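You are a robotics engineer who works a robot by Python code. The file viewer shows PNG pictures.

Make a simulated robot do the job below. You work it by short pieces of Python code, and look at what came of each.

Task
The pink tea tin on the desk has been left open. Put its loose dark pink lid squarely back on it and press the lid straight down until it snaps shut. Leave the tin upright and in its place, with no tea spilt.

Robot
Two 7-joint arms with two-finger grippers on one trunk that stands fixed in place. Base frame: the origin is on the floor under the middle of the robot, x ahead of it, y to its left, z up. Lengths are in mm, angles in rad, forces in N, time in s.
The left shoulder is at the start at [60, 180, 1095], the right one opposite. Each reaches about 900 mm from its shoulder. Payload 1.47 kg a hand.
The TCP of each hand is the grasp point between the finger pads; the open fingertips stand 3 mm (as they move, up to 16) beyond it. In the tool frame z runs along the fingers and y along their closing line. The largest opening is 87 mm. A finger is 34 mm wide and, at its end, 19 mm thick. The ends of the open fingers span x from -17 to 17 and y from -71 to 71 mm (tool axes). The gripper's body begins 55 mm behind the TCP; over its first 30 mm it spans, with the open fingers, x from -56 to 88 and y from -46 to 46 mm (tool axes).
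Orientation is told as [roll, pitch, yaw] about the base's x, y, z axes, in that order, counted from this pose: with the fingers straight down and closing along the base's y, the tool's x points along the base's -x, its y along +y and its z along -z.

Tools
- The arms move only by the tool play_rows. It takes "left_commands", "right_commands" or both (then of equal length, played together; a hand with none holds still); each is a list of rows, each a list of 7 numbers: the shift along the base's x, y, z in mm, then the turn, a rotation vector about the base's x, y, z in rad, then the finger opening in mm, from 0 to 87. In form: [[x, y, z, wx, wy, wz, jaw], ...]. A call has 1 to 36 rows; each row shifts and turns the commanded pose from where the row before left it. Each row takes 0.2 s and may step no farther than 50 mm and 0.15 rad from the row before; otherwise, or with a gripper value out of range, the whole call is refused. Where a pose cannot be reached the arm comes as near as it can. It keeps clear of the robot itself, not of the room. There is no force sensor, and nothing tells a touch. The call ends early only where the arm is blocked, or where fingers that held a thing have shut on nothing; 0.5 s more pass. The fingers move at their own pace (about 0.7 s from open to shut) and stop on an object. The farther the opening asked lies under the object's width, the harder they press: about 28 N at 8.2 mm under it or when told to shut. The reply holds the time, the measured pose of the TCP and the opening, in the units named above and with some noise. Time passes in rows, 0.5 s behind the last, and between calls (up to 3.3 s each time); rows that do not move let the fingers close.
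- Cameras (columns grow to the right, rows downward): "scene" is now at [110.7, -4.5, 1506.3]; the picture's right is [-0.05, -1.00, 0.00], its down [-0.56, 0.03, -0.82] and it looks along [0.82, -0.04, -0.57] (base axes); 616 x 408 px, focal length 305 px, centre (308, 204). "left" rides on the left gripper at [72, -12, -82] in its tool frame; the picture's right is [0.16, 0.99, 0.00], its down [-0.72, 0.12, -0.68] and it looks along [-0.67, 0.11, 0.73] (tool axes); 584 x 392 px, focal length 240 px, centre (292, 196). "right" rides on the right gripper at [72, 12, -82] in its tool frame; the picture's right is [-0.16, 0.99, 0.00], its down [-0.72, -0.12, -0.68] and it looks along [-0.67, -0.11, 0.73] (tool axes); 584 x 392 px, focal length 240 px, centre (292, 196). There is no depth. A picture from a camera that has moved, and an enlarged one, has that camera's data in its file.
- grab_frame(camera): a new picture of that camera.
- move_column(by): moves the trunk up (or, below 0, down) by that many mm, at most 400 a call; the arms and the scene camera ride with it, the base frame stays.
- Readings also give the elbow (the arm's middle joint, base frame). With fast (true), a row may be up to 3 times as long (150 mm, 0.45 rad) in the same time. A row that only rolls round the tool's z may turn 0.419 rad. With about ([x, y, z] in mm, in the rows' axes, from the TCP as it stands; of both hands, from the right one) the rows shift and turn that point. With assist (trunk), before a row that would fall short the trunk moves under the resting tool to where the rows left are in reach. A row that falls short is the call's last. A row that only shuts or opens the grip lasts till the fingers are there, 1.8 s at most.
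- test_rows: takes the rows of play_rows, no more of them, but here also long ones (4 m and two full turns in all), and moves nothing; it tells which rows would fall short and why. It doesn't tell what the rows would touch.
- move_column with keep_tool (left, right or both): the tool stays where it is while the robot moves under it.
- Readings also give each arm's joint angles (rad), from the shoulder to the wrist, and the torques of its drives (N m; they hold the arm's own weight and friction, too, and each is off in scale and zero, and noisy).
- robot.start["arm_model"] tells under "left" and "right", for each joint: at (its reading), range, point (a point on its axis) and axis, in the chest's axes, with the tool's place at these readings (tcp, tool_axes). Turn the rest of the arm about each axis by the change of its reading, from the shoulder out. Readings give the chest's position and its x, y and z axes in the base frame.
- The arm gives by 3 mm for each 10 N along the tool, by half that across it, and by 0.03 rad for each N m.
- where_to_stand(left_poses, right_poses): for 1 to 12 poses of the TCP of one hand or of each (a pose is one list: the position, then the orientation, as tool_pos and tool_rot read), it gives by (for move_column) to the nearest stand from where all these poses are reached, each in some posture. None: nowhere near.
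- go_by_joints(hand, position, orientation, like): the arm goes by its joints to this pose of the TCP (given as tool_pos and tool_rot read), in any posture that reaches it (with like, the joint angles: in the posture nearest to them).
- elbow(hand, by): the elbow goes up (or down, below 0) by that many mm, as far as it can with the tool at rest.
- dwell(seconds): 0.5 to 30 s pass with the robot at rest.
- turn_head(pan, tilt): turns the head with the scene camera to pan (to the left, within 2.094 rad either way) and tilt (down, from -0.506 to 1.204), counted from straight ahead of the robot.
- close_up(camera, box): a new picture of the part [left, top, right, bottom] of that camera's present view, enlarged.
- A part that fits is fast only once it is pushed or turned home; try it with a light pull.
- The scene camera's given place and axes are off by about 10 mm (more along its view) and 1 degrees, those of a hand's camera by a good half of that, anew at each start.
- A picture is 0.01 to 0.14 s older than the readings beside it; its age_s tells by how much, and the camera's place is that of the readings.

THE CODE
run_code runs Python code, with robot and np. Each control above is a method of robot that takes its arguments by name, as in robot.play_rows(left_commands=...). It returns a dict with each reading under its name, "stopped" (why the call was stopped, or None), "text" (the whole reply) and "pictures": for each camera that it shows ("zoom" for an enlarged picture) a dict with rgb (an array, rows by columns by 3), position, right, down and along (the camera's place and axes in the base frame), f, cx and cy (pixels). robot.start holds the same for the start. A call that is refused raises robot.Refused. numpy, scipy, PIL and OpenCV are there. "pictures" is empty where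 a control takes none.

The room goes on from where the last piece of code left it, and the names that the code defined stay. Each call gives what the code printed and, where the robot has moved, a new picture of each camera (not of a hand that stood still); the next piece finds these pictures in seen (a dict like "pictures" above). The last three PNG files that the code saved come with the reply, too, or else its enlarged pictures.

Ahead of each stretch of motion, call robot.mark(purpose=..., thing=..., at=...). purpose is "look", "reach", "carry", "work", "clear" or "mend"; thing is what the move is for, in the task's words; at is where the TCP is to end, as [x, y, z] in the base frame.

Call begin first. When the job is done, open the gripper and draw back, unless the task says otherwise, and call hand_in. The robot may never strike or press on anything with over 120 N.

Request:
begin()

```text
The code runs in /workdir/runs/start0.
t: 0.0
left_tool_pos: [535.8, 28.7, 1109.9]
left_tool_rot: [0.0, -0.002, 0.0]
left_grip_width: 86.8
left_joint angles: [-0.429, 0.536, -0.012, 1.607, -0.34, 1.168, 0.579]
left_joint torques: [-6.31, -13.41, 2.03, -9.25, 0.07, -0.1, 0.11]
left_elbow: [260.3, 196.5, 1401.8]
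right_tool_pos: [450.1, -459.2, 1059.0]
right_tool_rot: [0.0, -0.001, -0.001]
right_grip_width: 86.9
right_joint angles: [0.377, 0.234, -0.136, 1.756, -0.325, 1.004, -0.353]
right_joint torques: [-4.67, -16.06, 2.49, -7.61, 0.0, 0.05, 0.04]
right_elbow: [171.2, -343.1, 1405.5]
trunk travel left (down, up): [-94.0, 136.0]
chest position: [29.5, 0.7, 1095.4]
chest axes: [[1.0, 0.0, 0.0], [0.0, 1.0, 0.0], [0.0, 0.0, 1.0]]
head pan, tilt: [-0.045, 0.6]
at 0 s; pictures: scene, right, left
```

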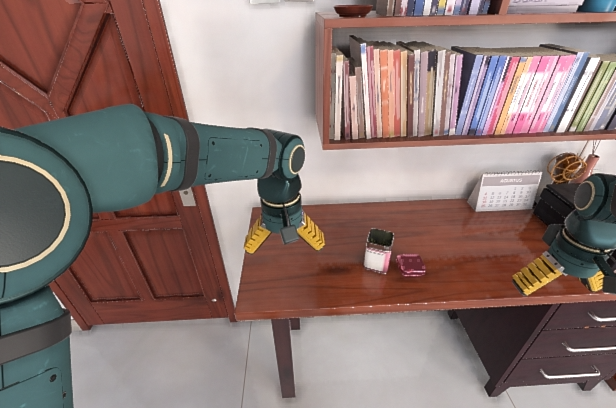

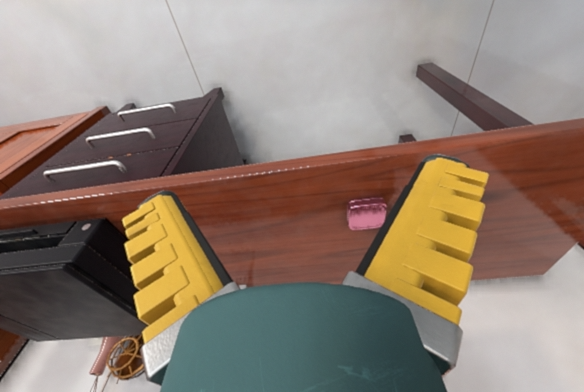

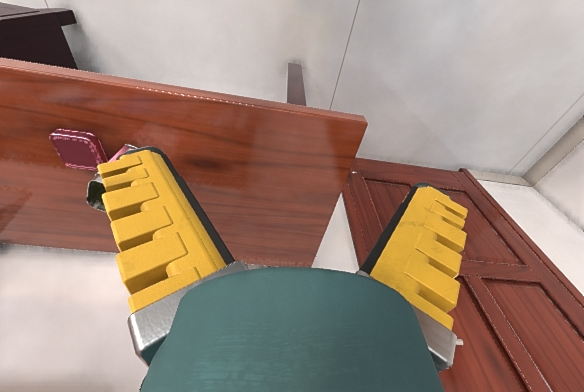

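```python
import json
print(robot.start.keys())
print(robot.start["arm_model"])
for k,p in robot.start["pictures"].items():
    print(k,{a:b for a,b in p.items() if a!='rgb'})
z1=robot.close_up(camera="scene", box=[345,210,445,290])
z2=robot.close_up(camera="left", box=[40,110,160,220])
z3=robot.close_up(camera="right", box=[330,180,410,245])
print(z1['text'])
for z in (z1,z2,z3): print({a:(b if a!='rgb' else b.shape) for a,b in z['pictures']['zoom'].items()})
```

```text
dict_keys(['stopped', 'text', 't', 'left_tool_pos', 'left_tool_rot', 'left_grip_width', 'left_joint angles', 'left_joint torques', 'left_elbow', 'right_tool_pos', 'right_tool_rot', 'right_grip_width', 'right_joint angles', 'right_joint torques', 'right_elbow', 'trunk travel left (down, up)', 'chest position', 'chest axes', 'head pan, tilt', 'pictures', 'arm_model'])
{'left': {'at': [-0.42865, 0.53582, -0.01204, 1.60745, -0.34104, 1.16693, 0.5798], 'range': [[-2.25147, 2.25147], [-1.46608, 2.05949], [-2.56563, 2.56563], [0.03491, 2.56563], [-2.86234, 2.86234], [-2.00713, 2.00713], [-3.00197, 3.00197]], 'point': [[30.0, 122.9, -155.6], [30.0, 179.7, 0.0], [80.7, 190.1, 96.2], [228.6, 195.7, 307.0], [329.8, 144.4, 297.3], [505.6, 29.3, 207.5], [505.6, 29.3, 137.5]], 'axis': [[0.0, 0.3429, 0.9394], [0.4157, 0.8544, -0.3119], [-0.4644, -0.0954, -0.8805], [0.4062, 0.8605, -0.3075], [-0.7695, 0.5036, 0.3928], [0.5477, 0.8367, 0.0001], [-0.0001, 0.0, 1.0]], 'slides': [False, False, False, False, False, False, False], 'tcp': [505.6, 29.3, 15.1], 'tool_axes': [[-1.0, -0.0001, -0.0001], [-0.0001, 1.0, 0.0], [0.0001, 0.0, -1.0]]}, 'right': {'at': [0.37751, 0.23457, -0.13614, 1.75598, -0.32481, 1.00287, -0.35221], 'range': [[-2.25147, 2.25147], [-1.46608, 2.05949], [-2.56563, 2.56563], [0.03491, 2.56563], [-2.86234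, 2.86234], [-2.00713, 2.00713], [-3.00197, 3.00197]], 'point': [[30.0, -122.9, -155.6], [30.0, -179.7, 0.0], [53.6, -224.9, 96.6], [140.4, -344.4, 307.6], [239.3, -393.5, 279.7], [420.1, -459.9, 156.9], [420.2, -459.9, 86.9]], 'axis': [[0.0, 0.3429, -0.9394], [0.3686, 0.8732, 0.3188], [0.2161, -0.414, 0.8843], [0.488, 0.8302, 0.2695], [0.7914, -0.2907, -0.5377], [0.345, 0.9386, 0.0005], [0.0003, 0.0004, -1.0]], 'slides': [False, False, False, False, False, False, False], 'tcp': [420.2, -459.8, -35.5], 'tool_axes': [[-1.0, 0.0001, -0.0003], [0.0001, 1.0, 0.0004], [0.0003, 0.0004, -1.0]]}}
scene {'position': array([ 110.7,   -4.5, 1506.3]), 'right': array([-0.0451, -0.999 ,  0.    ]), 'down': array([-0.5645,  0.0255, -0.825 ]), 'along': array([ 0.8242, -0.0372, -0.5651]), 'f': 304.7, 'cx': 308.0, 'cy': 204.0, 'age_s': 0.099}
right {'position': array([ 377.6, -447.6, 1141.4]), 'right': array([1.586e-01, 9.873e-01, 6.000e-04]), 'down': array([ 0.7243, -0.1168,  0.6795]), 'along': array([ 0.671 , -0.1074, -0.7336]), 'f': 240.4, 'cx': 292.0, 'cy': 196.0, 'age_s': 0.082}
left {'position': array([ 463. ,   16.3, 1193. ]), 'right': array([-1.585e-01,  9.873e-01,  4.000e-04]), 'down': array([0.723 , 0.1158, 0.681 ]), 'along': array([ 0.6724,  0.1083, -0.7322]), 'f': 240.4, 'cx': 292.0, 'cy': 196.0, 'age_s': 0.095}
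5.10 times; it has an f, cx and cy of its own
{'position': array([ 110.7,   -4.5, 1506.3]), 'right': array([-0.0451, -0.999 ,  0.    ]), 'down': array([-0.5645,  0.0255, -0.825 ]), 'along': array([ 0.8242, -0.0372, -0.5651]), 'f': 1553.9, 'cx': -135.7, 'cy': -30.6, 'age_s': 0.099, 'rgb': (408, 616, 3)}
{'position': array([ 463. ,   16.3, 1193. ]), 'right': array([-1.585e-01,  9.873e-01,  4.000e-04]), 'down': array([0.723 , 0.1158, 0.681 ]), 'along': array([ 0.6724,  0.1083, -0.7322]), 'f': 856.8, 'cx': 976.2, 'cy': 306.5, 'age_s': 0.095, 'rgb': (392, 584, 3)}
{'position': array([ 377.6, -447.6, 1141.4]), 'right': array([1.586e-01, 9.873e-01, 6.000e-04]), 'down': array([ 0.7243, -0.1168,  0.6795]), 'along': array([ 0.671 , -0.1074, -0.7336]), 'f': 1450.0, 'cx': -178.4, 'cy': 96.5, 'age_s': 0.082, 'rgb': (392, 584, 3)}
at 0 s; pictures: 002_zoom.png, 003_zoom.png, 004_zoom.png
```

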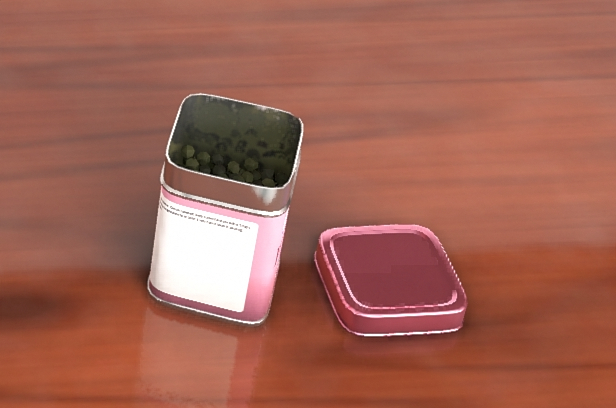

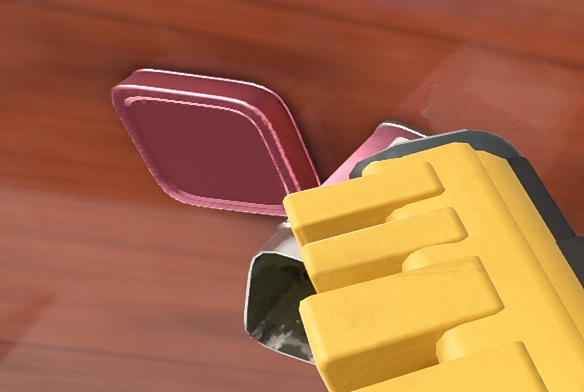

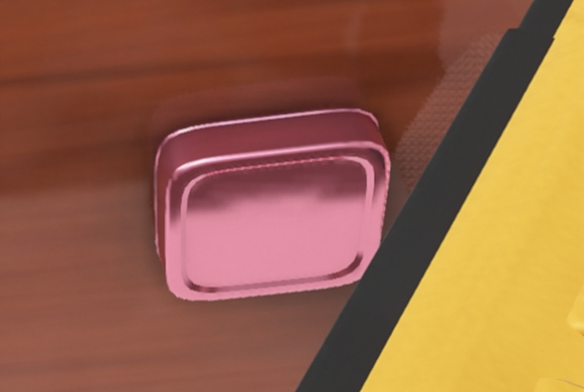

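```python
from PIL import Image, ImageDraw
import cv2
def ray(p,u,v):
    d=p['along']+p['right']*(u-p['cx'])/p['f']+p['down']*(v-p['cy'])/p['f']
    return np.array(p['position'],float), d/np.linalg.norm(d)
def proj(p,X):
    d=np.asarray(X,float)-p['position']
    zz=d@p['along']
    return np.stack([p['cx']+p['f']*(d@p['right'])/zz, p['cy']+p['f']*(d@p['down'])/zz],-1)
def onz(p,u,v,z):
    o,d=ray(p,u,v); return o+d*(z-o[2])/d[2]
def tri(obs):
    A=np.zeros((3,3));b=np.zeros(3)
    for p,u,v in obs:
        o,d=ray(p,u,v);M=np.eye(3)-np.outer(d,d);A+=M;b+=M@o
    X=np.linalg.solve(A,b)
    return X,[np.round(np.linalg.norm(np.cross(X-ray(p,u,v)[0],ray(p,u,v)[1])),1) for p,u,v in obs]
S1,L1,R1=[z['pictures']['zoom'] for z in (z1,z2,z3)]
print(tri([(S1,392,268),(L1,207,152),(R1,277,222)]))
print(tri([(L1,207,152),(R1,277,222)]))
print(tri([(S1,392,268),(R1,277,222)]))
print(tri([(S1,392,268),(L1,207,152)]))
z4=robot.close_up(camera="scene", box=[355,220,435,282])
S2=z4['pictures']['zoom']
def big(p,name,s=2,box=None):
    im=Image.fromarray(np.asarray(p['rgb']).astype(np.uint8))
    if box: im=im.crop(box)
    im=im.resize((int(im.width*s),int(im.height*s)),Image.LANCZOS); im.save(name)
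big(S2,'a.png',2)
print({a:b for a,b in S2.items() if a!='rgb'})
```

```text
(array([ 776.83785837, -353.47330303,  805.27541528]), [np.float64(11.5), np.float64(5.6), np.float64(6.5)])
(array([ 776.21243203, -350.04901297,  799.69717104]), [np.float64(1.2), np.float64(1.2)])
(array([ 767.40397064, -354.43049648,  816.3331778 ]), [np.float64(8.1), np.float64(8.1)])
(array([ 795.57691155, -368.42559308,  788.50835201]), [np.float64(7.4), np.float64(7.4)])
{'position': array([ 110.7,   -4.5, 1506.3]), 'right': array([-0.0451, -0.999 ,  0.    ]), 'down': array([-0.5645,  0.0255, -0.825 ]), 'along': array([ 0.8242, -0.0372, -0.5651]), 'f': 2005.0, 'cx': -264.5, 'cy': -105.3, 'age_s': 0.099}
at 0 s; pictures: a.png
```

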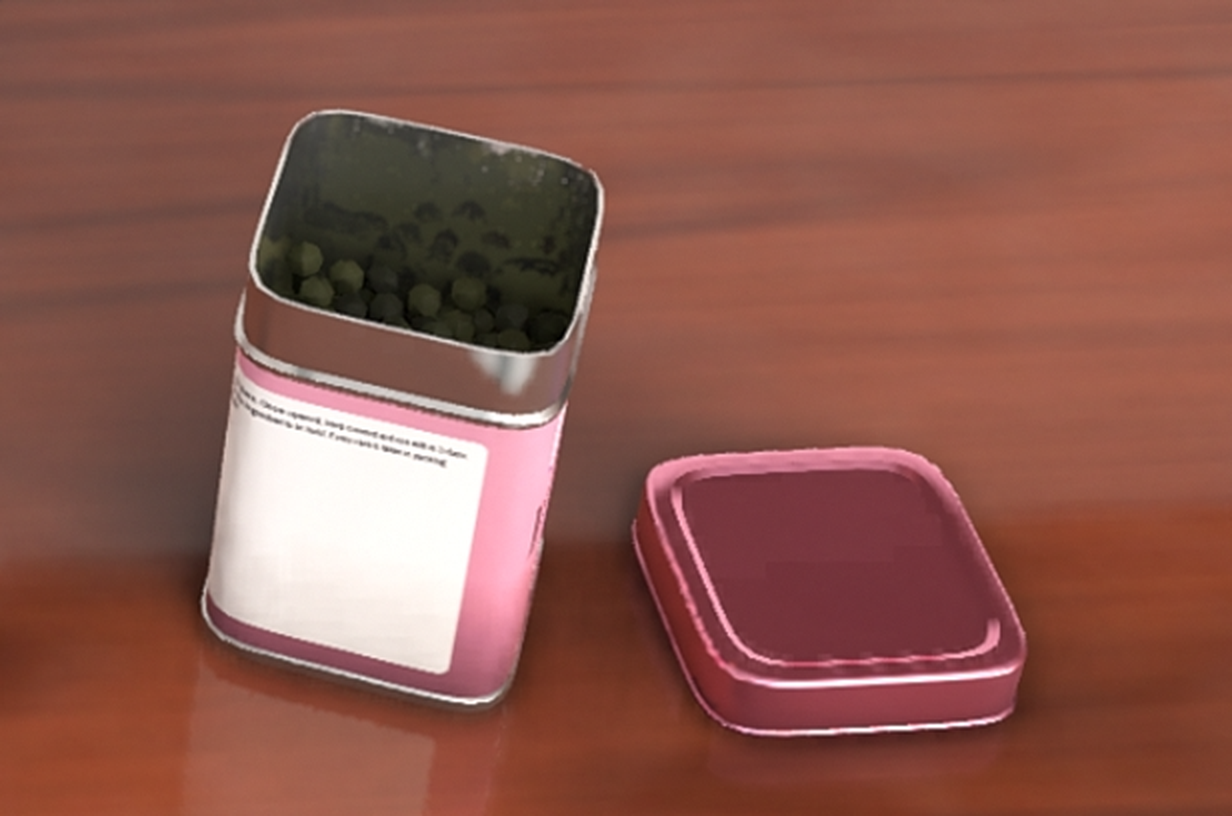

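```python
def rectify(p,c,z,half=70,s=5):
    n=int(2*half*s)
    ii,jj=np.mgrid[0:n,0:n]
    X=np.stack([c[0]+half-ii/s,c[1]+half-jj/s,np.full(ii.shape,z,float)],-1)
    uv=proj(p,X).astype(np.float32)
    return cv2.remap(np.asarray(p['rgb']).astype(np.uint8),uv[...,0]-0.5,uv[...,1]-0.5,cv2.INTER_CUBIC)
from scipy.optimize import least_squares
def sdf(P,cx,cy,yaw,a,b,r):
    c,s=np.cos(yaw),np.sin(yaw)
    x=(P[:,0]-cx)*c+(P[:,1]-cy)*s; y=-(P[:,0]-cx)*s+(P[:,1]-cy)*c
    q=np.stack([abs(x)-a+r,abs(y)-b+r],1)
    return np.linalg.norm(np.maximum(q,0),axis=1)+np.minimum(q.max(1),0)-r
def fit(p,pts,z,yaw0=0):
    P=np.array([onz(p,u,v,z) for u,v in pts])
    r=least_squares(lambda x:sdf(P,*x),[P[:,0].mean(),P[:,1].mean(),yaw0,35,35,10])
    return np.round(r.x,3),np.round(np.std(r.fun),2)
rim=np.array([(335,110),(380,116),(450,130),(520,146),(570,159),(595,174),(603,198),(596,245),(587,290),(574,328),(555,350),(520,353),(470,346),(400,331),(330,313),(280,299),(257,280),(252,255),(265,205),(283,155),(298,125),(315,113)])/2
lidtop=np.array([(690,457),(780,451),(870,447),(915,453),(942,475),(985,555),(1020,625),(1022,660),(995,674),(900,680),(780,686),(735,678),(705,645),(670,565),(648,500),(652,470)])/2
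print(fit(S2,lidtop,800))
for z in (870,880,890,900,910): print(z,fit(S2,rim,z,-0.3))
base=np.array([(203,600),(212,630),(250,652),(350,680),(450,704),(490,703),(512,680)])/2
for z in (775,780,785): print(np.round([onz(S2,u,v,z) for u,v in base],1))
ims=[rectify(p,(780,-352),800) for p in (S2,L1,R1)]
Image.fromarray(np.hstack(ims)).save('a.png')
```

```text
(array([ 7.93474e+02, -3.66180e+02,  1.70000e-02,  3.84410e+01,
        3.84950e+01,  1.32110e+01]), np.float64(0.54))
870 (array([ 8.40660e+02, -2.69713e+02, -3.98000e-01,  3.90720e+01,
        3.84580e+01,  1.56000e+01]), np.float64(0.41))
880 (array([ 8.29188e+02, -2.65545e+02, -3.98000e-01,  3.84580e+01,
        3.78540e+01,  1.53550e+01]), np.float64(0.41))
890 (array([ 8.17716e+02, -2.61377e+02, -3.98000e-01,  3.78440e+01,
        3.72490e+01,  1.51100e+01]), np.float64(0.4))
900 (array([ 8.06244e+02, -2.57209e+02, -3.98000e-01,  3.72300e+01,
        3.66450e+01,  1.48650e+01]), np.float64(0.39))
910 (array([ 7.94772e+02, -2.53041e+02, -3.98000e-01,  3.66150e+01,
        3.60400e+01,  1.46200e+01]), np.float64(0.39))
[[ 812.  -218.7  775. ]
 [ 801.9 -219.   775. ]
 [ 794.2 -226.9  775. ]
 [ 784.  -249.3  775. ]
 [ 775.2 -271.8  775. ]
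 [ 775.1 -281.5  775. ]
 [ 782.2 -288.8  775. ]]
[[ 807.2 -217.3  780. ]
 [ 797.1 -217.5  780. ]
 [ 789.5 -225.3  780. ]
 [ 779.4 -247.6  780. ]
 [ 770.6 -269.9  780. ]
 [ 770.5 -279.6  780. ]
 [ 777.6 -286.8  780. ]]
[[ 802.4 -215.8  785. ]
 [ 792.4 -216.   785. ]
 [ 784.8 -223.8  785. ]
 [ 774.8 -246.   785. ]
 [ 766.1 -268.1  785. ]
 [ 766.  -277.7  785. ]
 [ 773.  -284.9  785. ]]
at 0 s; pictures: none, as the robot has not moved
```

View /workdir/runs/start0/a.png

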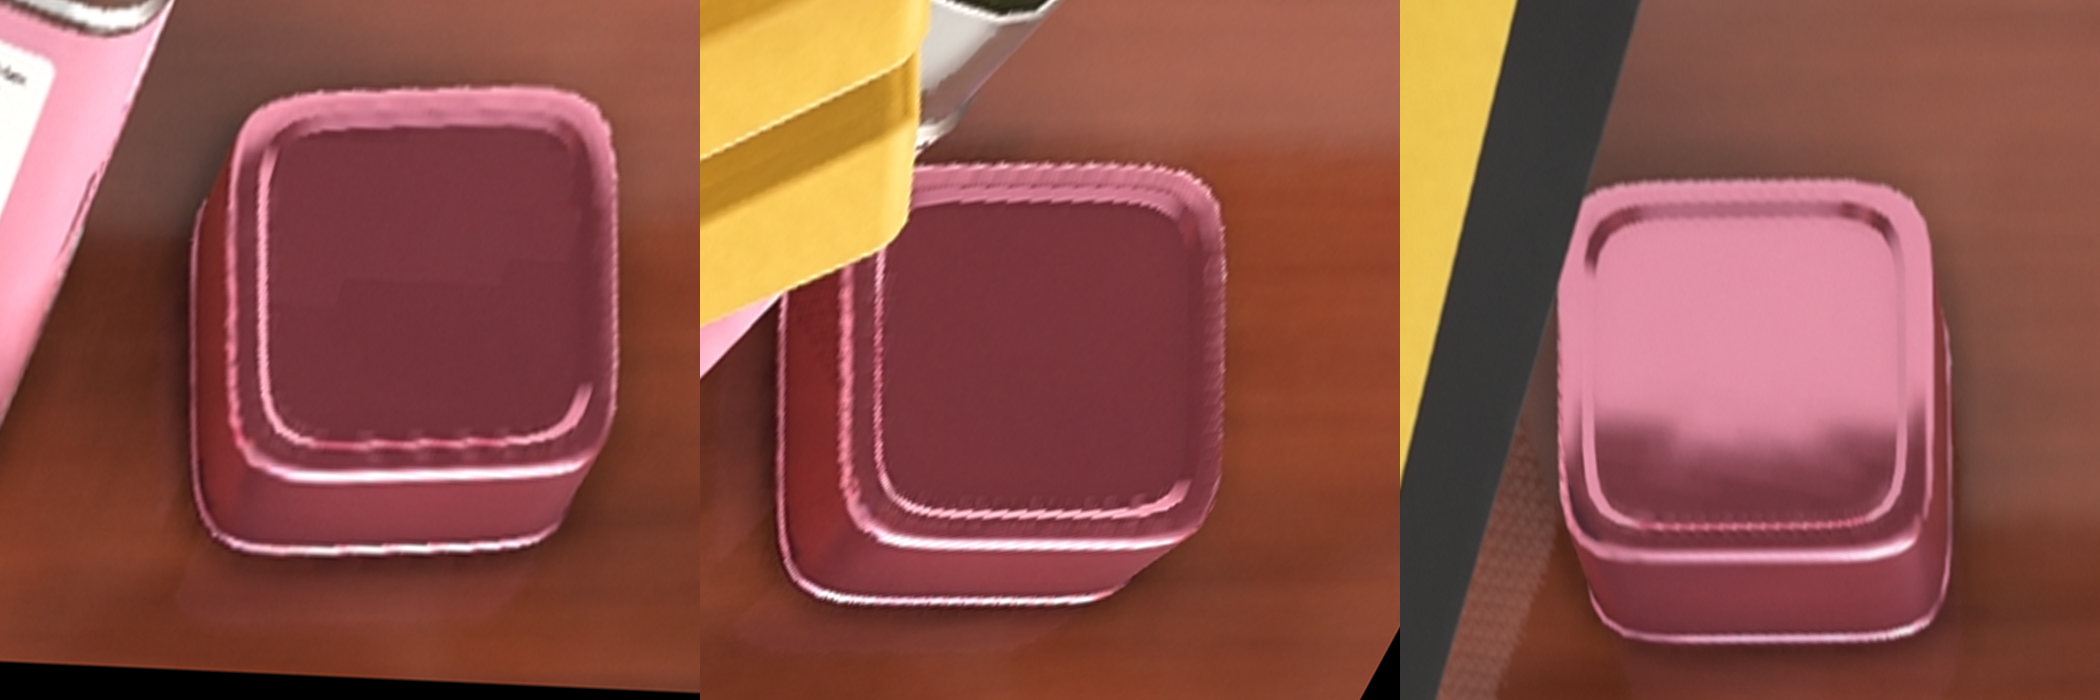

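```python
g1=robot.close_up(camera="scene", box=[232,185,338,260])['pictures']['zoom']
g2=robot.close_up(camera="scene", box=[500,220,616,305])['pictures']['zoom']
big(g1,'g1.png',2);big(g2,'g2.png',2)
R0=robot.grab_frame(camera='right')['pictures']['right']
big(R0,'g3.png',2.5)
```

```text
at 0 s; pictures: g1.png, g2.png, g3.png
```

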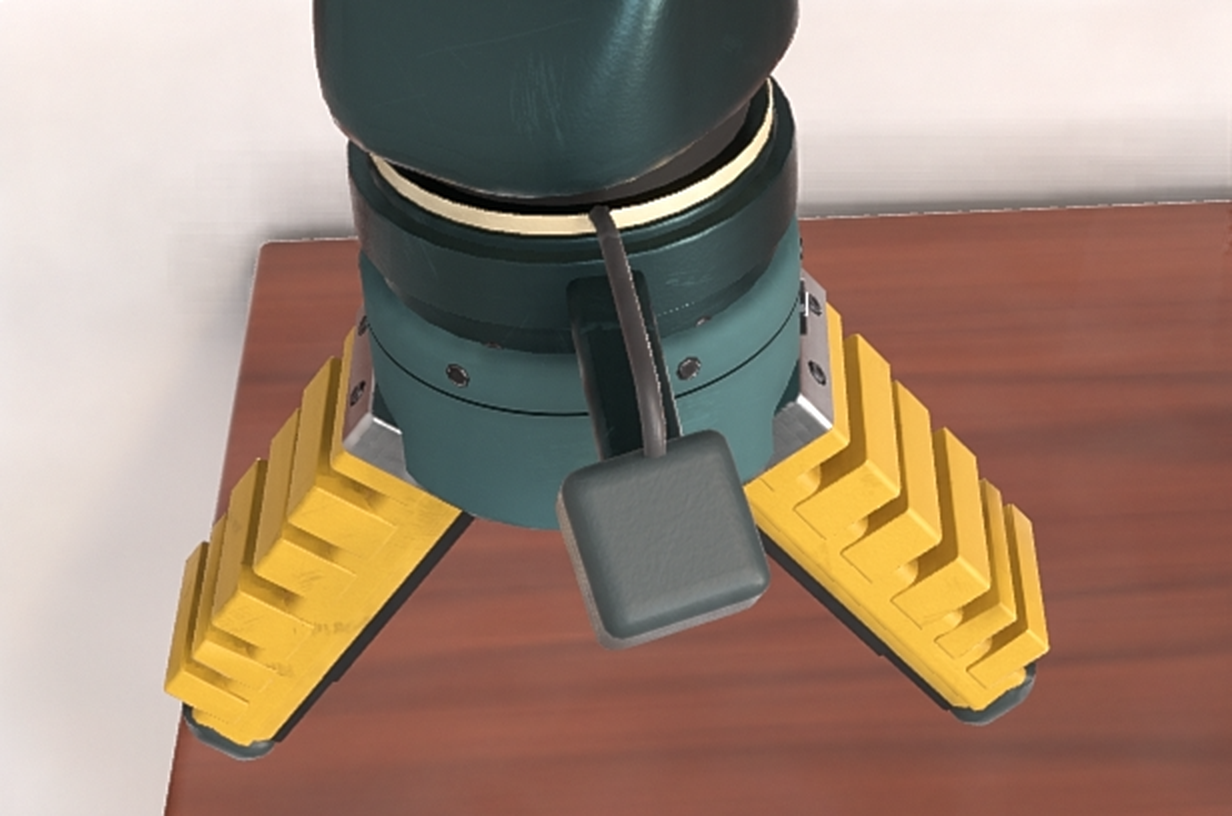

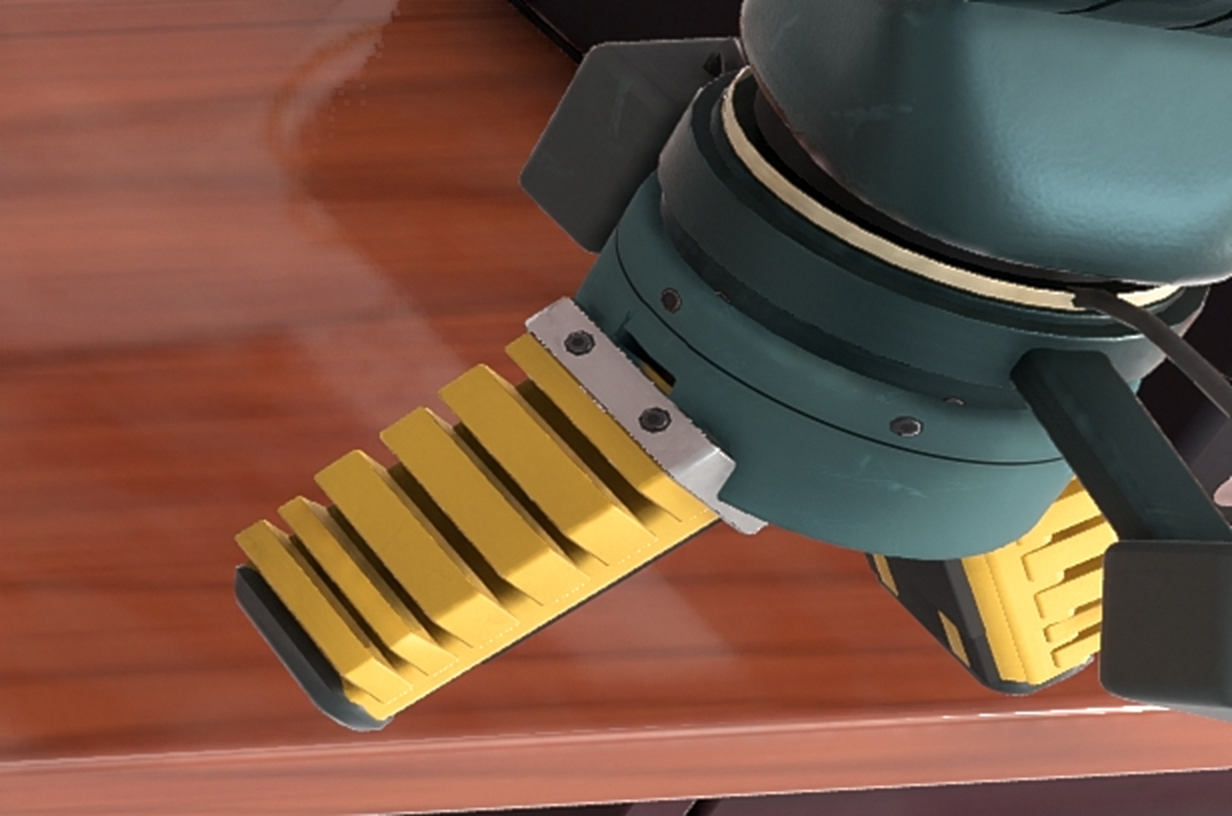

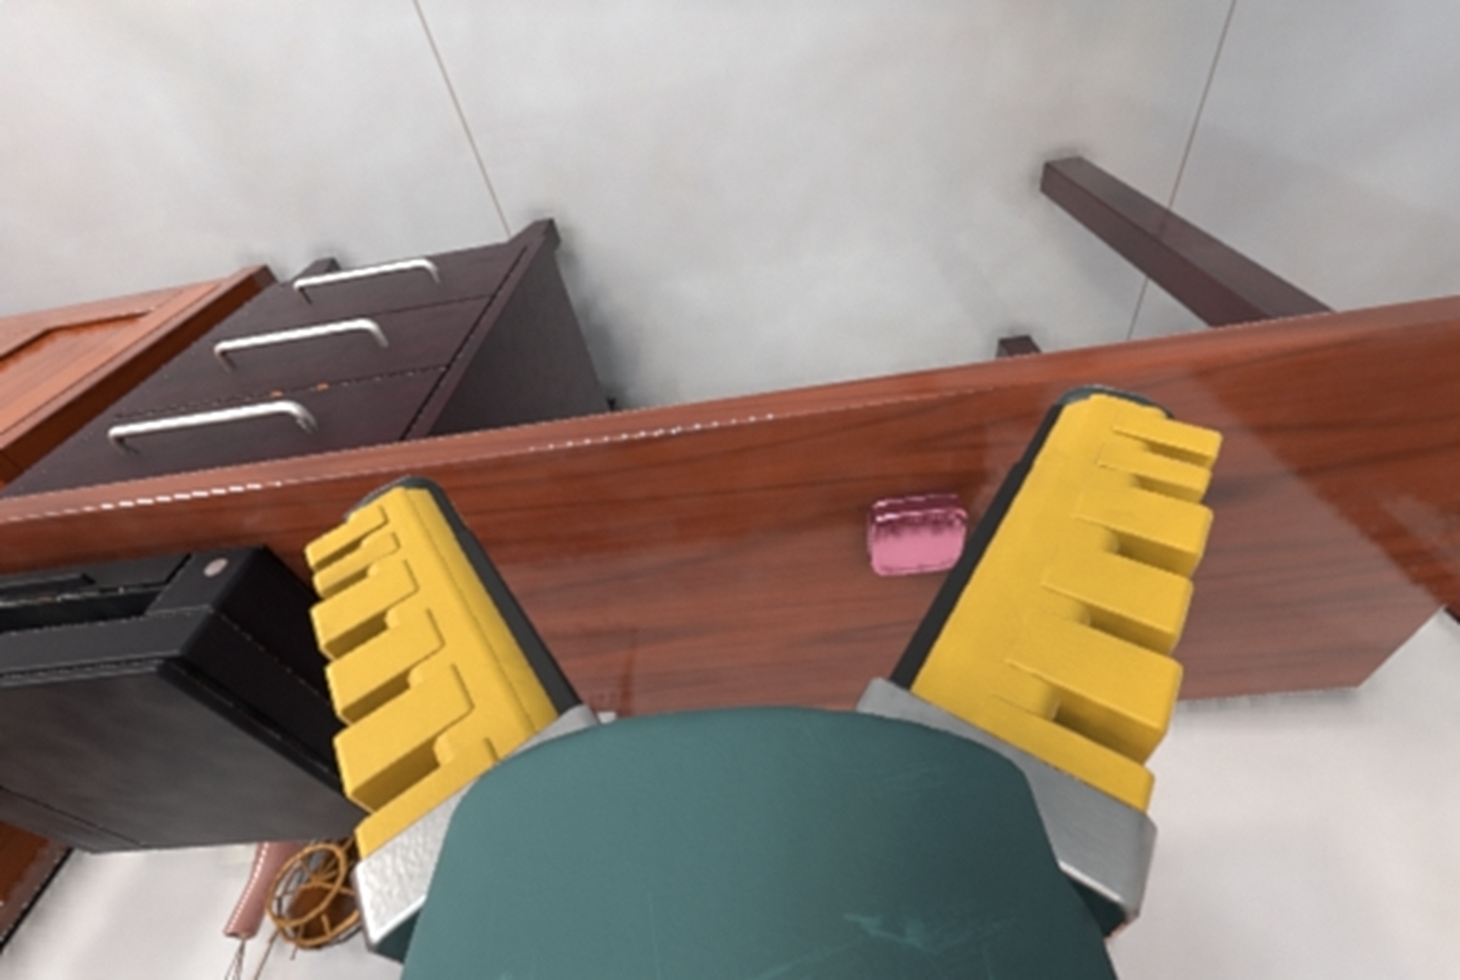

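```python
from scipy.spatial.transform import Rotation as Rot
np.set_printoptions(suppress=True,precision=3,linewidth=150)
T0=np.diag([-1.,1,-1])
def Rtool(rpy): return Rot.from_euler('xyz',rpy).as_matrix()@T0
def totool(p,pos,rpy):
    R=Rtool(rpy); q=dict(p)
    q['position']=R.T@(p['position']-np.array(pos))
    for k in ('right','down','along'): q[k]=R.T@p[k]
    return q
st=robot.start
q=totool(R0,st['right_tool_pos'],st['right_tool_rot'])
def onx(p,u,v,x):
    o,d=ray(p,u,v); return o+d*(x-o[0])/d[0]
for n,(u,v) in dict(base=(892,680),step=(1017,463),tip=(1055,405),tipend=(1090,386),tipout=(1170,412),rib1=(1221,432),rib3=(1213,508),rib5=(1181,660),lbase=(580,703),ltip=(436,487),ltipend=(410,477),lrib1=(305,550),lrib3=(309,608),lrib5=(334,740)).items():
    print(n,onx(q,u/2.5,v/2.5,17),onx(q,u/2.5,v/2.5,14))
q=totool(g1,st['left_tool_pos'],st['left_tool_rot'])
for n,(u,v) in dict(base=(473,517),tip=(280,742),end=(245,759),rib=(165,688),rbase=(765,548),rtip=(950,710),rend=(985,725),rrib=(1049,650)).items():
    print(n,onx(q,u/2,v/2,15))
# lid bottom & tin base from the scene camera
lidbot=np.array([(633,535),(660,605),(695,690),(720,722),(760,736),(850,732),(950,727),(995,722),(1015,705)])/2
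def f(x):
    P=np.array([onz(S2,u,v,x[0]) for u,v in lidbot]); return sdf(P,793.5,-366.2,0.017,39,39,14)
r=least_squares(f,[784]);print(r.x,r.fun);zd=r.x[0]
def f(x):
    P=np.array([onz(S2,u,v,x[0]) for u,v in rim]); Q=np.array([onz(S2,u,v,zd+1) for u,v in base])
    return np.r_[sdf(P,x[1],x[2],x[3],x[4],x[4],x[5]),sdf(Q,x[1],x[2],x[3],x[4]+1.5,x[4]+1.5,x[5]+1.5)]
r=least_squares(f,[890,815,-260,-.4,37,14]);print(r.x,r.fun)
```

```text
base [ 17.     18.749 -51.903] [ 14.     19.14  -50.249]
step [ 17.     40.292 -23.041] [ 14.     41.848 -19.824]
tip [ 17.     49.185 -12.022] [14.    51.223 -8.209]
tipend [17.    55.298 -8.649] [14.    57.667 -4.654]
tipout [ 17.     62.117 -16.595] [ 14.     64.855 -13.029]
rib1 [ 17.     65.591 -21.703] [ 14.     68.517 -18.414]
rib3 [ 17.     57.791 -34.163] [ 14.     60.295 -31.549]
rib5 [ 17.     45.075 -52.244] [ 14.     46.89  -50.608]
lbase [ 17.    -13.086 -51.649] [ 14.    -14.418 -49.981]
ltip [ 17.    -43.859 -13.11 ] [ 14.    -46.857  -9.356]
ltipend [ 17.    -49.652  -9.716] [ 14.    -52.964  -5.779]
lrib1 [ 17.    -60.171 -23.925] [ 14.    -64.051 -20.756]
lrib3 [ 17.    -53.286 -35.016] [ 14.    -56.794 -32.448]
lrib5 [ 17.    -39.912 -53.6  ] [ 14.    -42.696 -52.037]
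base [ 15.     10.969 -57.401]
tip [ 15.     46.251 -10.003]
end [15.    52.441 -6.382]
rib [ 15.     63.785 -22.888]
rbase [ 15.    -35.379 -49.179]
rtip [ 15.    -65.78  -12.516]
rend [ 15.    -71.741  -8.84 ]
rrib [ 15.    -82.038 -25.308]
[783.866] [-1.15  -0.901 -0.761  0.016  0.405  0.301  0.241  0.219  0.353]
[ 895.372  811.466 -259.384   -0.394   37.118   14.576] [ 0.004  0.184  0.59   0.234  0.176  0.55  -0.544 -0.167 -0.163 -1.26  -0.328 -0.638  0.534  0.899  0.259  0.54   0.521  0.068  0.543 -0.043 -0.576
  0.1   -1.636 -0.681 -0.507  0.295  0.072  0.999 -0.027]
at 0 s; pictures: none, as the robot has not moved
```

```python
cmd=dict(pos=np.array([450.,-459.2,1059.5]),R=Rot.identity(),jaw=87.)
def ori(lean,yaw,roll=0): return Rot.from_euler('xyz',[roll,-lean,yaw])
def longrows(way):
    p,R=cmd['pos'],cmd['R'];rows=[]
    for q,Q,j in way:
        rows.append([*map(float,np.array(q)-p),*map(float,(Q*R.inv()).as_rotvec()),j]);p=np.array(q,float);R=Q
    return rows
for lean in (0.2,0.25,0.3,0.35):
    way=[((680,-365,920),ori(lean,0),72),((776,-350,850),ori(lean,0),72),((776,-350,797),ori(lean,0),72),((770,-352,935),ori(lean,0),72),((795,-246,935),ori(lean,-.41),72),((795,-246,885),ori(lean,-.41),72)]
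    print(lean,robot.test_rows(right_commands=longrows(way))['text'])
    print(robot.where_to_stand(right_poses=[[*map(float,q),*map(float,Q.as_euler('xyz'))] for q,Q,j in way])['text'])
```

```text
0.2 right hand would fall short: row 3 (row 3: the arm is stretched; short by 9.0 mm and 0.0 rad; another posture of the arm reaches the last pose; with assist the robot looks for a place from which the rows are in reach)
by: None
0.25 every row is in reach
by: None
0.3 every row is in reach
by: None
0.35 every row is in reach
by: None
at 0 s; pictures: scene
```

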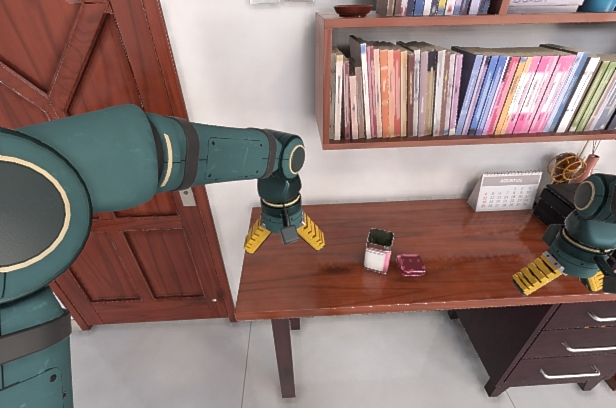

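```python
from scipy.interpolate import CubicSpline, PchipInterpolator
log=[]
def mkrows(way,n,jaw=None):
    # way: list of (pos,Rot); smooth path from the commanded pose
    P=np.array([cmd['pos']]+[np.array(w[0],float) for w in way])
    W=np.array([np.zeros(3)]+[(w[1]*cmd['R'].inv()).as_rotvec() for w in way])
    d=np.r_[0,np.cumsum(np.linalg.norm(np.diff(P,axis=0),axis=1)+50*np.linalg.norm(np.diff(W,axis=0),axis=1)+1e-6)];d/=d[-1]
    sp=PchipInterpolator(d,np.hstack([P,W]))
    t=np.arange(n+1)/n; s=0.25*t+0.75*(0.5-0.5*np.cos(np.pi*t))
    X=sp(s);rows=[]
    j=cmd['jaw'] if jaw is None else jaw
    for a,b in zip(X[:-1],X[1:]):
        w=(Rot.from_rotvec(b[3:])*Rot.from_rotvec(a[3:]).inv()).as_rotvec()
        rows.append([*map(float,b[:3]-a[:3]),*map(float,w),float(j)])
    return rows
def show(r):
    print('stopped',r['stopped'],'t',r['t'])
    for k in ('right_tool_pos','right_tool_rot','right_grip_width','right_joint angles','right_joint torques','chest position'): print(k,r[k])
    print('cmd',cmd['pos'],cmd['R'].as_euler('xyz'),cmd['jaw'])
def go(way,n,jaw=None):
    rows=mkrows(way,n,jaw)
    r=robot.play_rows(right_commands=rows)
    cmd['pos']=np.array(way[-1][0],float);cmd['R']=way[-1][1]
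    if jaw is not None: cmd['jaw']=jaw
    log.append(r);show(r);return r
LEAN=0.31
robot.mark(purpose="reach",thing="dark pink lid",at=[776,-350,798])
r=go([((705,-368,985),ori(LEAN,0))],12,jaw=75)
print(r['text'])
```

```text
stopped None t 2.8
right_tool_pos [705.2, -368.2, 984.3]
right_tool_rot [0.0, -0.311, -0.001]
right_grip_width 75.5
right_joint angles [0.22, 0.782, -0.061, 1.199, -0.281, 0.784, -0.147]
right_joint torques [-7.86, -24.51, 2.59, -8.11, -0.04, -0.46, 0.04]
chest position [29.7, 0.7, 1095.4]
cmd [ 705. -368.  985.] [ 0.   -0.31  0.  ] 75
t: 2.8
left_tool_pos: [536.0, 28.8, 1109.9]
left_tool_rot: [0.0, -0.002, 0.0]
left_grip_width: 86.8
left_joint angles: [-0.429, 0.536, -0.012, 1.607, -0.34, 1.168, 0.579]
left_joint torques: [-6.38, -13.31, 1.99, -9.44, 0.09, -0.02, 0.09]
left_elbow: [260.3, 196.5, 1401.8]
right_tool_pos: [705.2, -368.2, 984.3]
right_tool_rot: [0.0, -0.311, -0.001]
right_grip_width: 75.5
right_joint angles: [0.22, 0.782, -0.061, 1.199, -0.281, 0.784, -0.147]
right_joint torques: [-7.86, -24.51, 2.59, -8.11, -0.04, -0.46, 0.04]
right_elbow: [336.4, -318.6, 1292.6]
right joints allow a turn about the tool's z of: [3.84, -3.142]
trunk travel left (down, up): [-94.0, 136.0]
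chest position: [29.7, 0.7, 1095.4]
chest axes: [[1.0, 0.0, -0.0002], [0.0, 1.0, 0.0], [0.0002, 0.0, 1.0]]
head pan, tilt: [-0.045, 0.6]
at 3 s; pictures: scene, right
```

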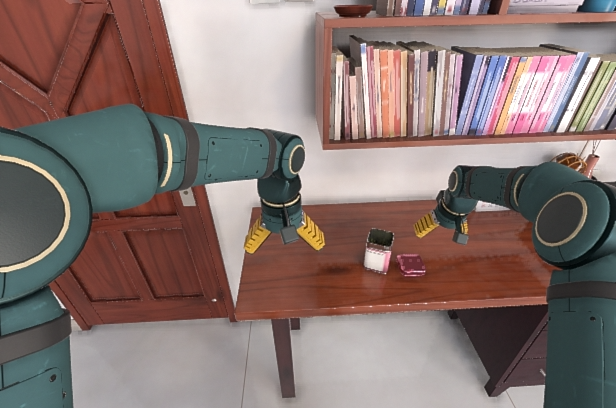

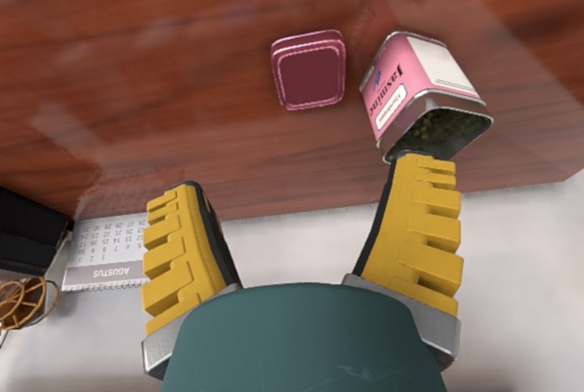

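```python
def zoom(cam,box): return robot.close_up(camera=cam,box=box)['pictures']['zoom']
pose1=(r['right_tool_pos'],r['right_tool_rot'])
A_l=zoom('right',[250,20,370,120]);A_t=zoom('right',[330,22,530,172]);A_f=zoom('right',[130,130,480,340])
big(A_l,'b1.png',2);big(A_t,'b2.png',2);big(A_f,'b3.png',2)
```

```text
at 3 s; pictures: b1.png, b2.png, b3.png
```

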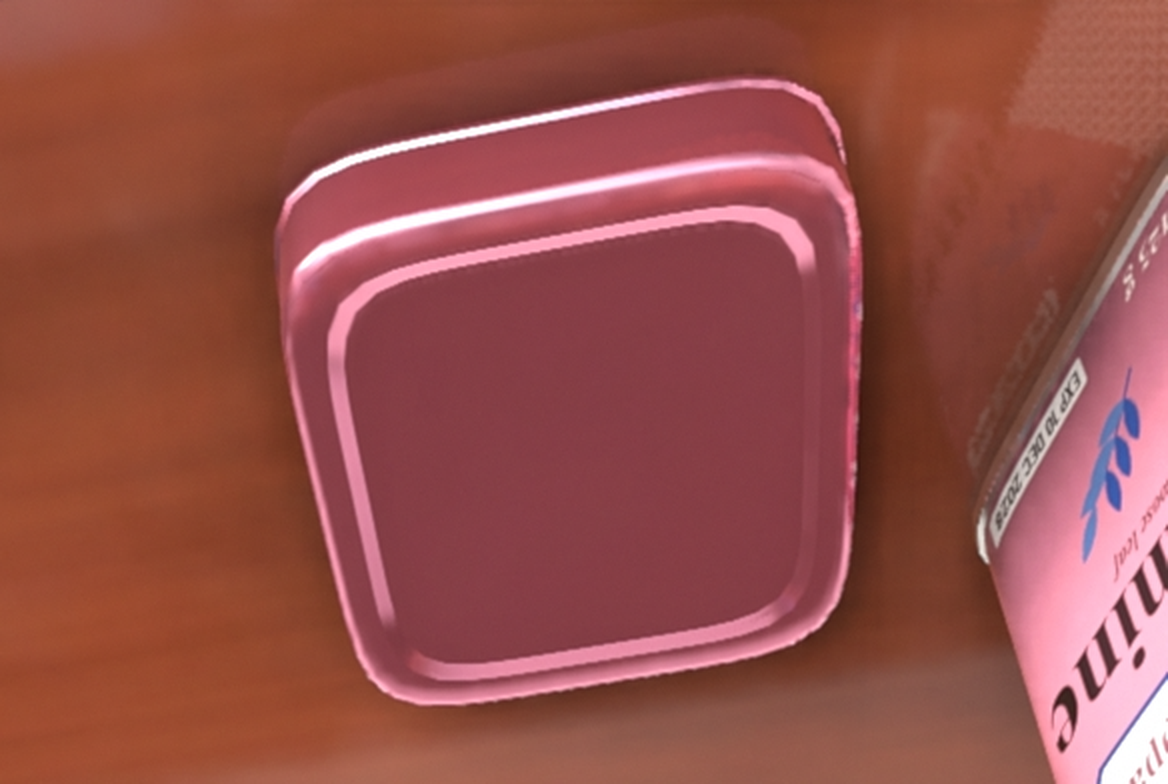

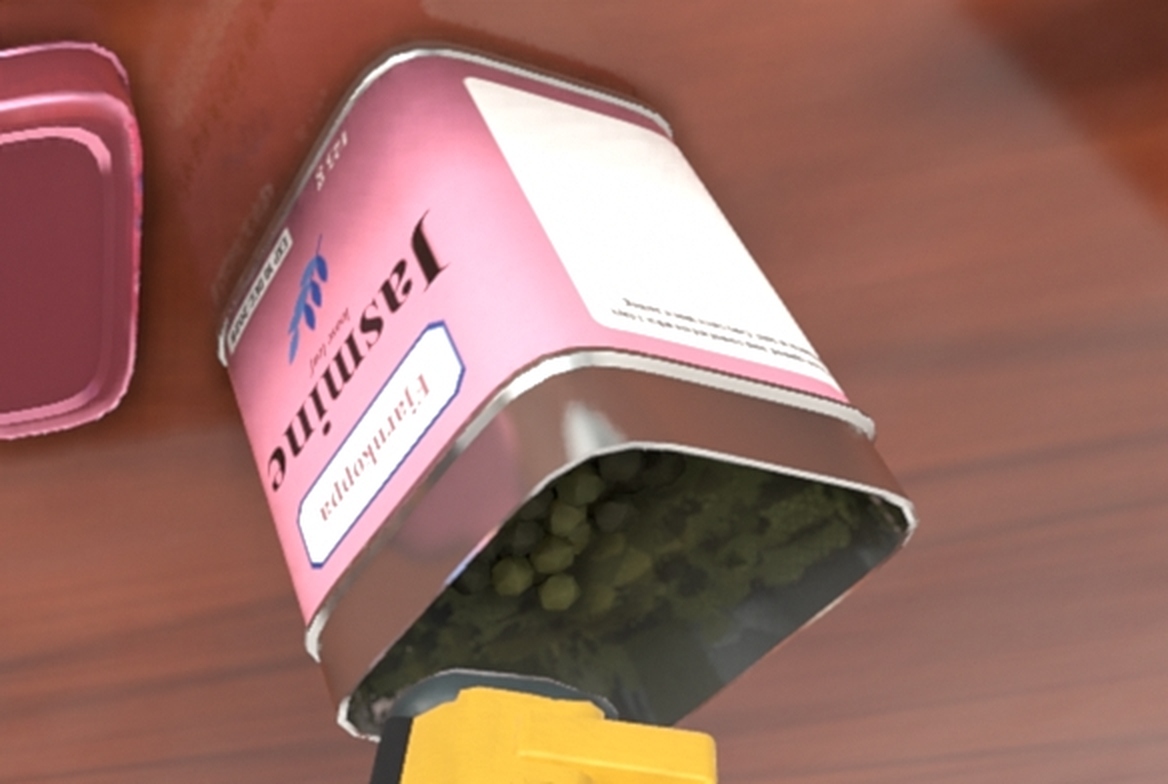

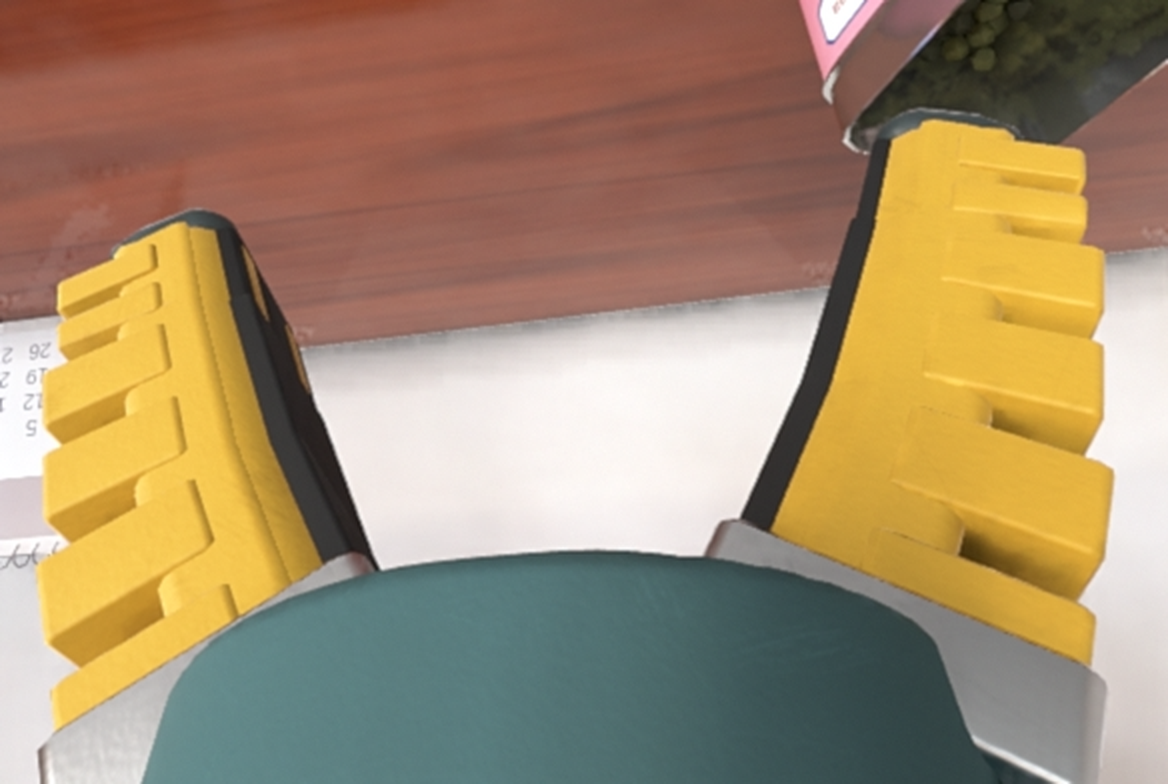

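```python
big(R1,'c1.png',2);big(L1,'c2.png',2)
SG=zoom('scene',[400,185,490,250]);big(SG,'c3.png',2)
q=totool(A_f,*pose1)
for n,(u,v) in dict(base=(742,518),mid=(803,380),step=(852,222),tip=(874,142),tipend=(920,108),tipout=(1018,135),rib1=(1085,150),rib3=(1105,252),rib5=(1113,470),lbase=(350,553),lstep=(250,295),ltip=(233,222),ltipend=(197,208),lrib1=(58,285),lrib3=(43,372),lrib5=(37,565)).items():
    print(n,onx(q,u/2,v/2,17),onx(q,u/2,v/2,14))
```

```text
base [ 17.     17.493 -50.645] [ 14.     17.827 -48.997]
mid [ 17.     24.714 -38.626] [ 14.     25.436 -36.332]
step [ 17.     33.927 -19.753] [ 14.     35.144 -16.442]
tip [17.    39.798 -7.081] [14.    41.332 -3.088]
tipend [17.    46.475 -1.775] [14.    48.368  2.503]
tipout [17.    54.135 -9.064] [14.    56.44  -5.178]
rib1 [ 17.     59.067 -12.955] [14.    61.637 -9.279]
rib3 [ 17.     53.847 -27.681] [ 14.     56.137 -24.797]
rib5 [ 17.     43.92  -49.229] [ 14.     45.675 -47.505]
lbase [ 17.    -12.502 -50.952] [ 14.    -13.783 -49.321]
lstep [ 17.    -29.295 -20.164] [ 14.    -31.48  -16.876]
ltip [ 17.    -35.203  -6.808] [ 14.    -37.707  -2.801]
ltipend [ 17.    -41.102  -2.977] [ 14.    -43.923   1.236]
lrib1 [ 17.    -54.376 -14.614] [ 14.    -57.912 -11.027]
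lrib3 [ 17.    -49.554 -28.204] [ 14.    -52.829 -25.349]
lrib5 [ 17.    -39.407 -49.821] [ 14.    -42.136 -48.129]
at 3 s; pictures: c1.png, c2.png, c3.png
```

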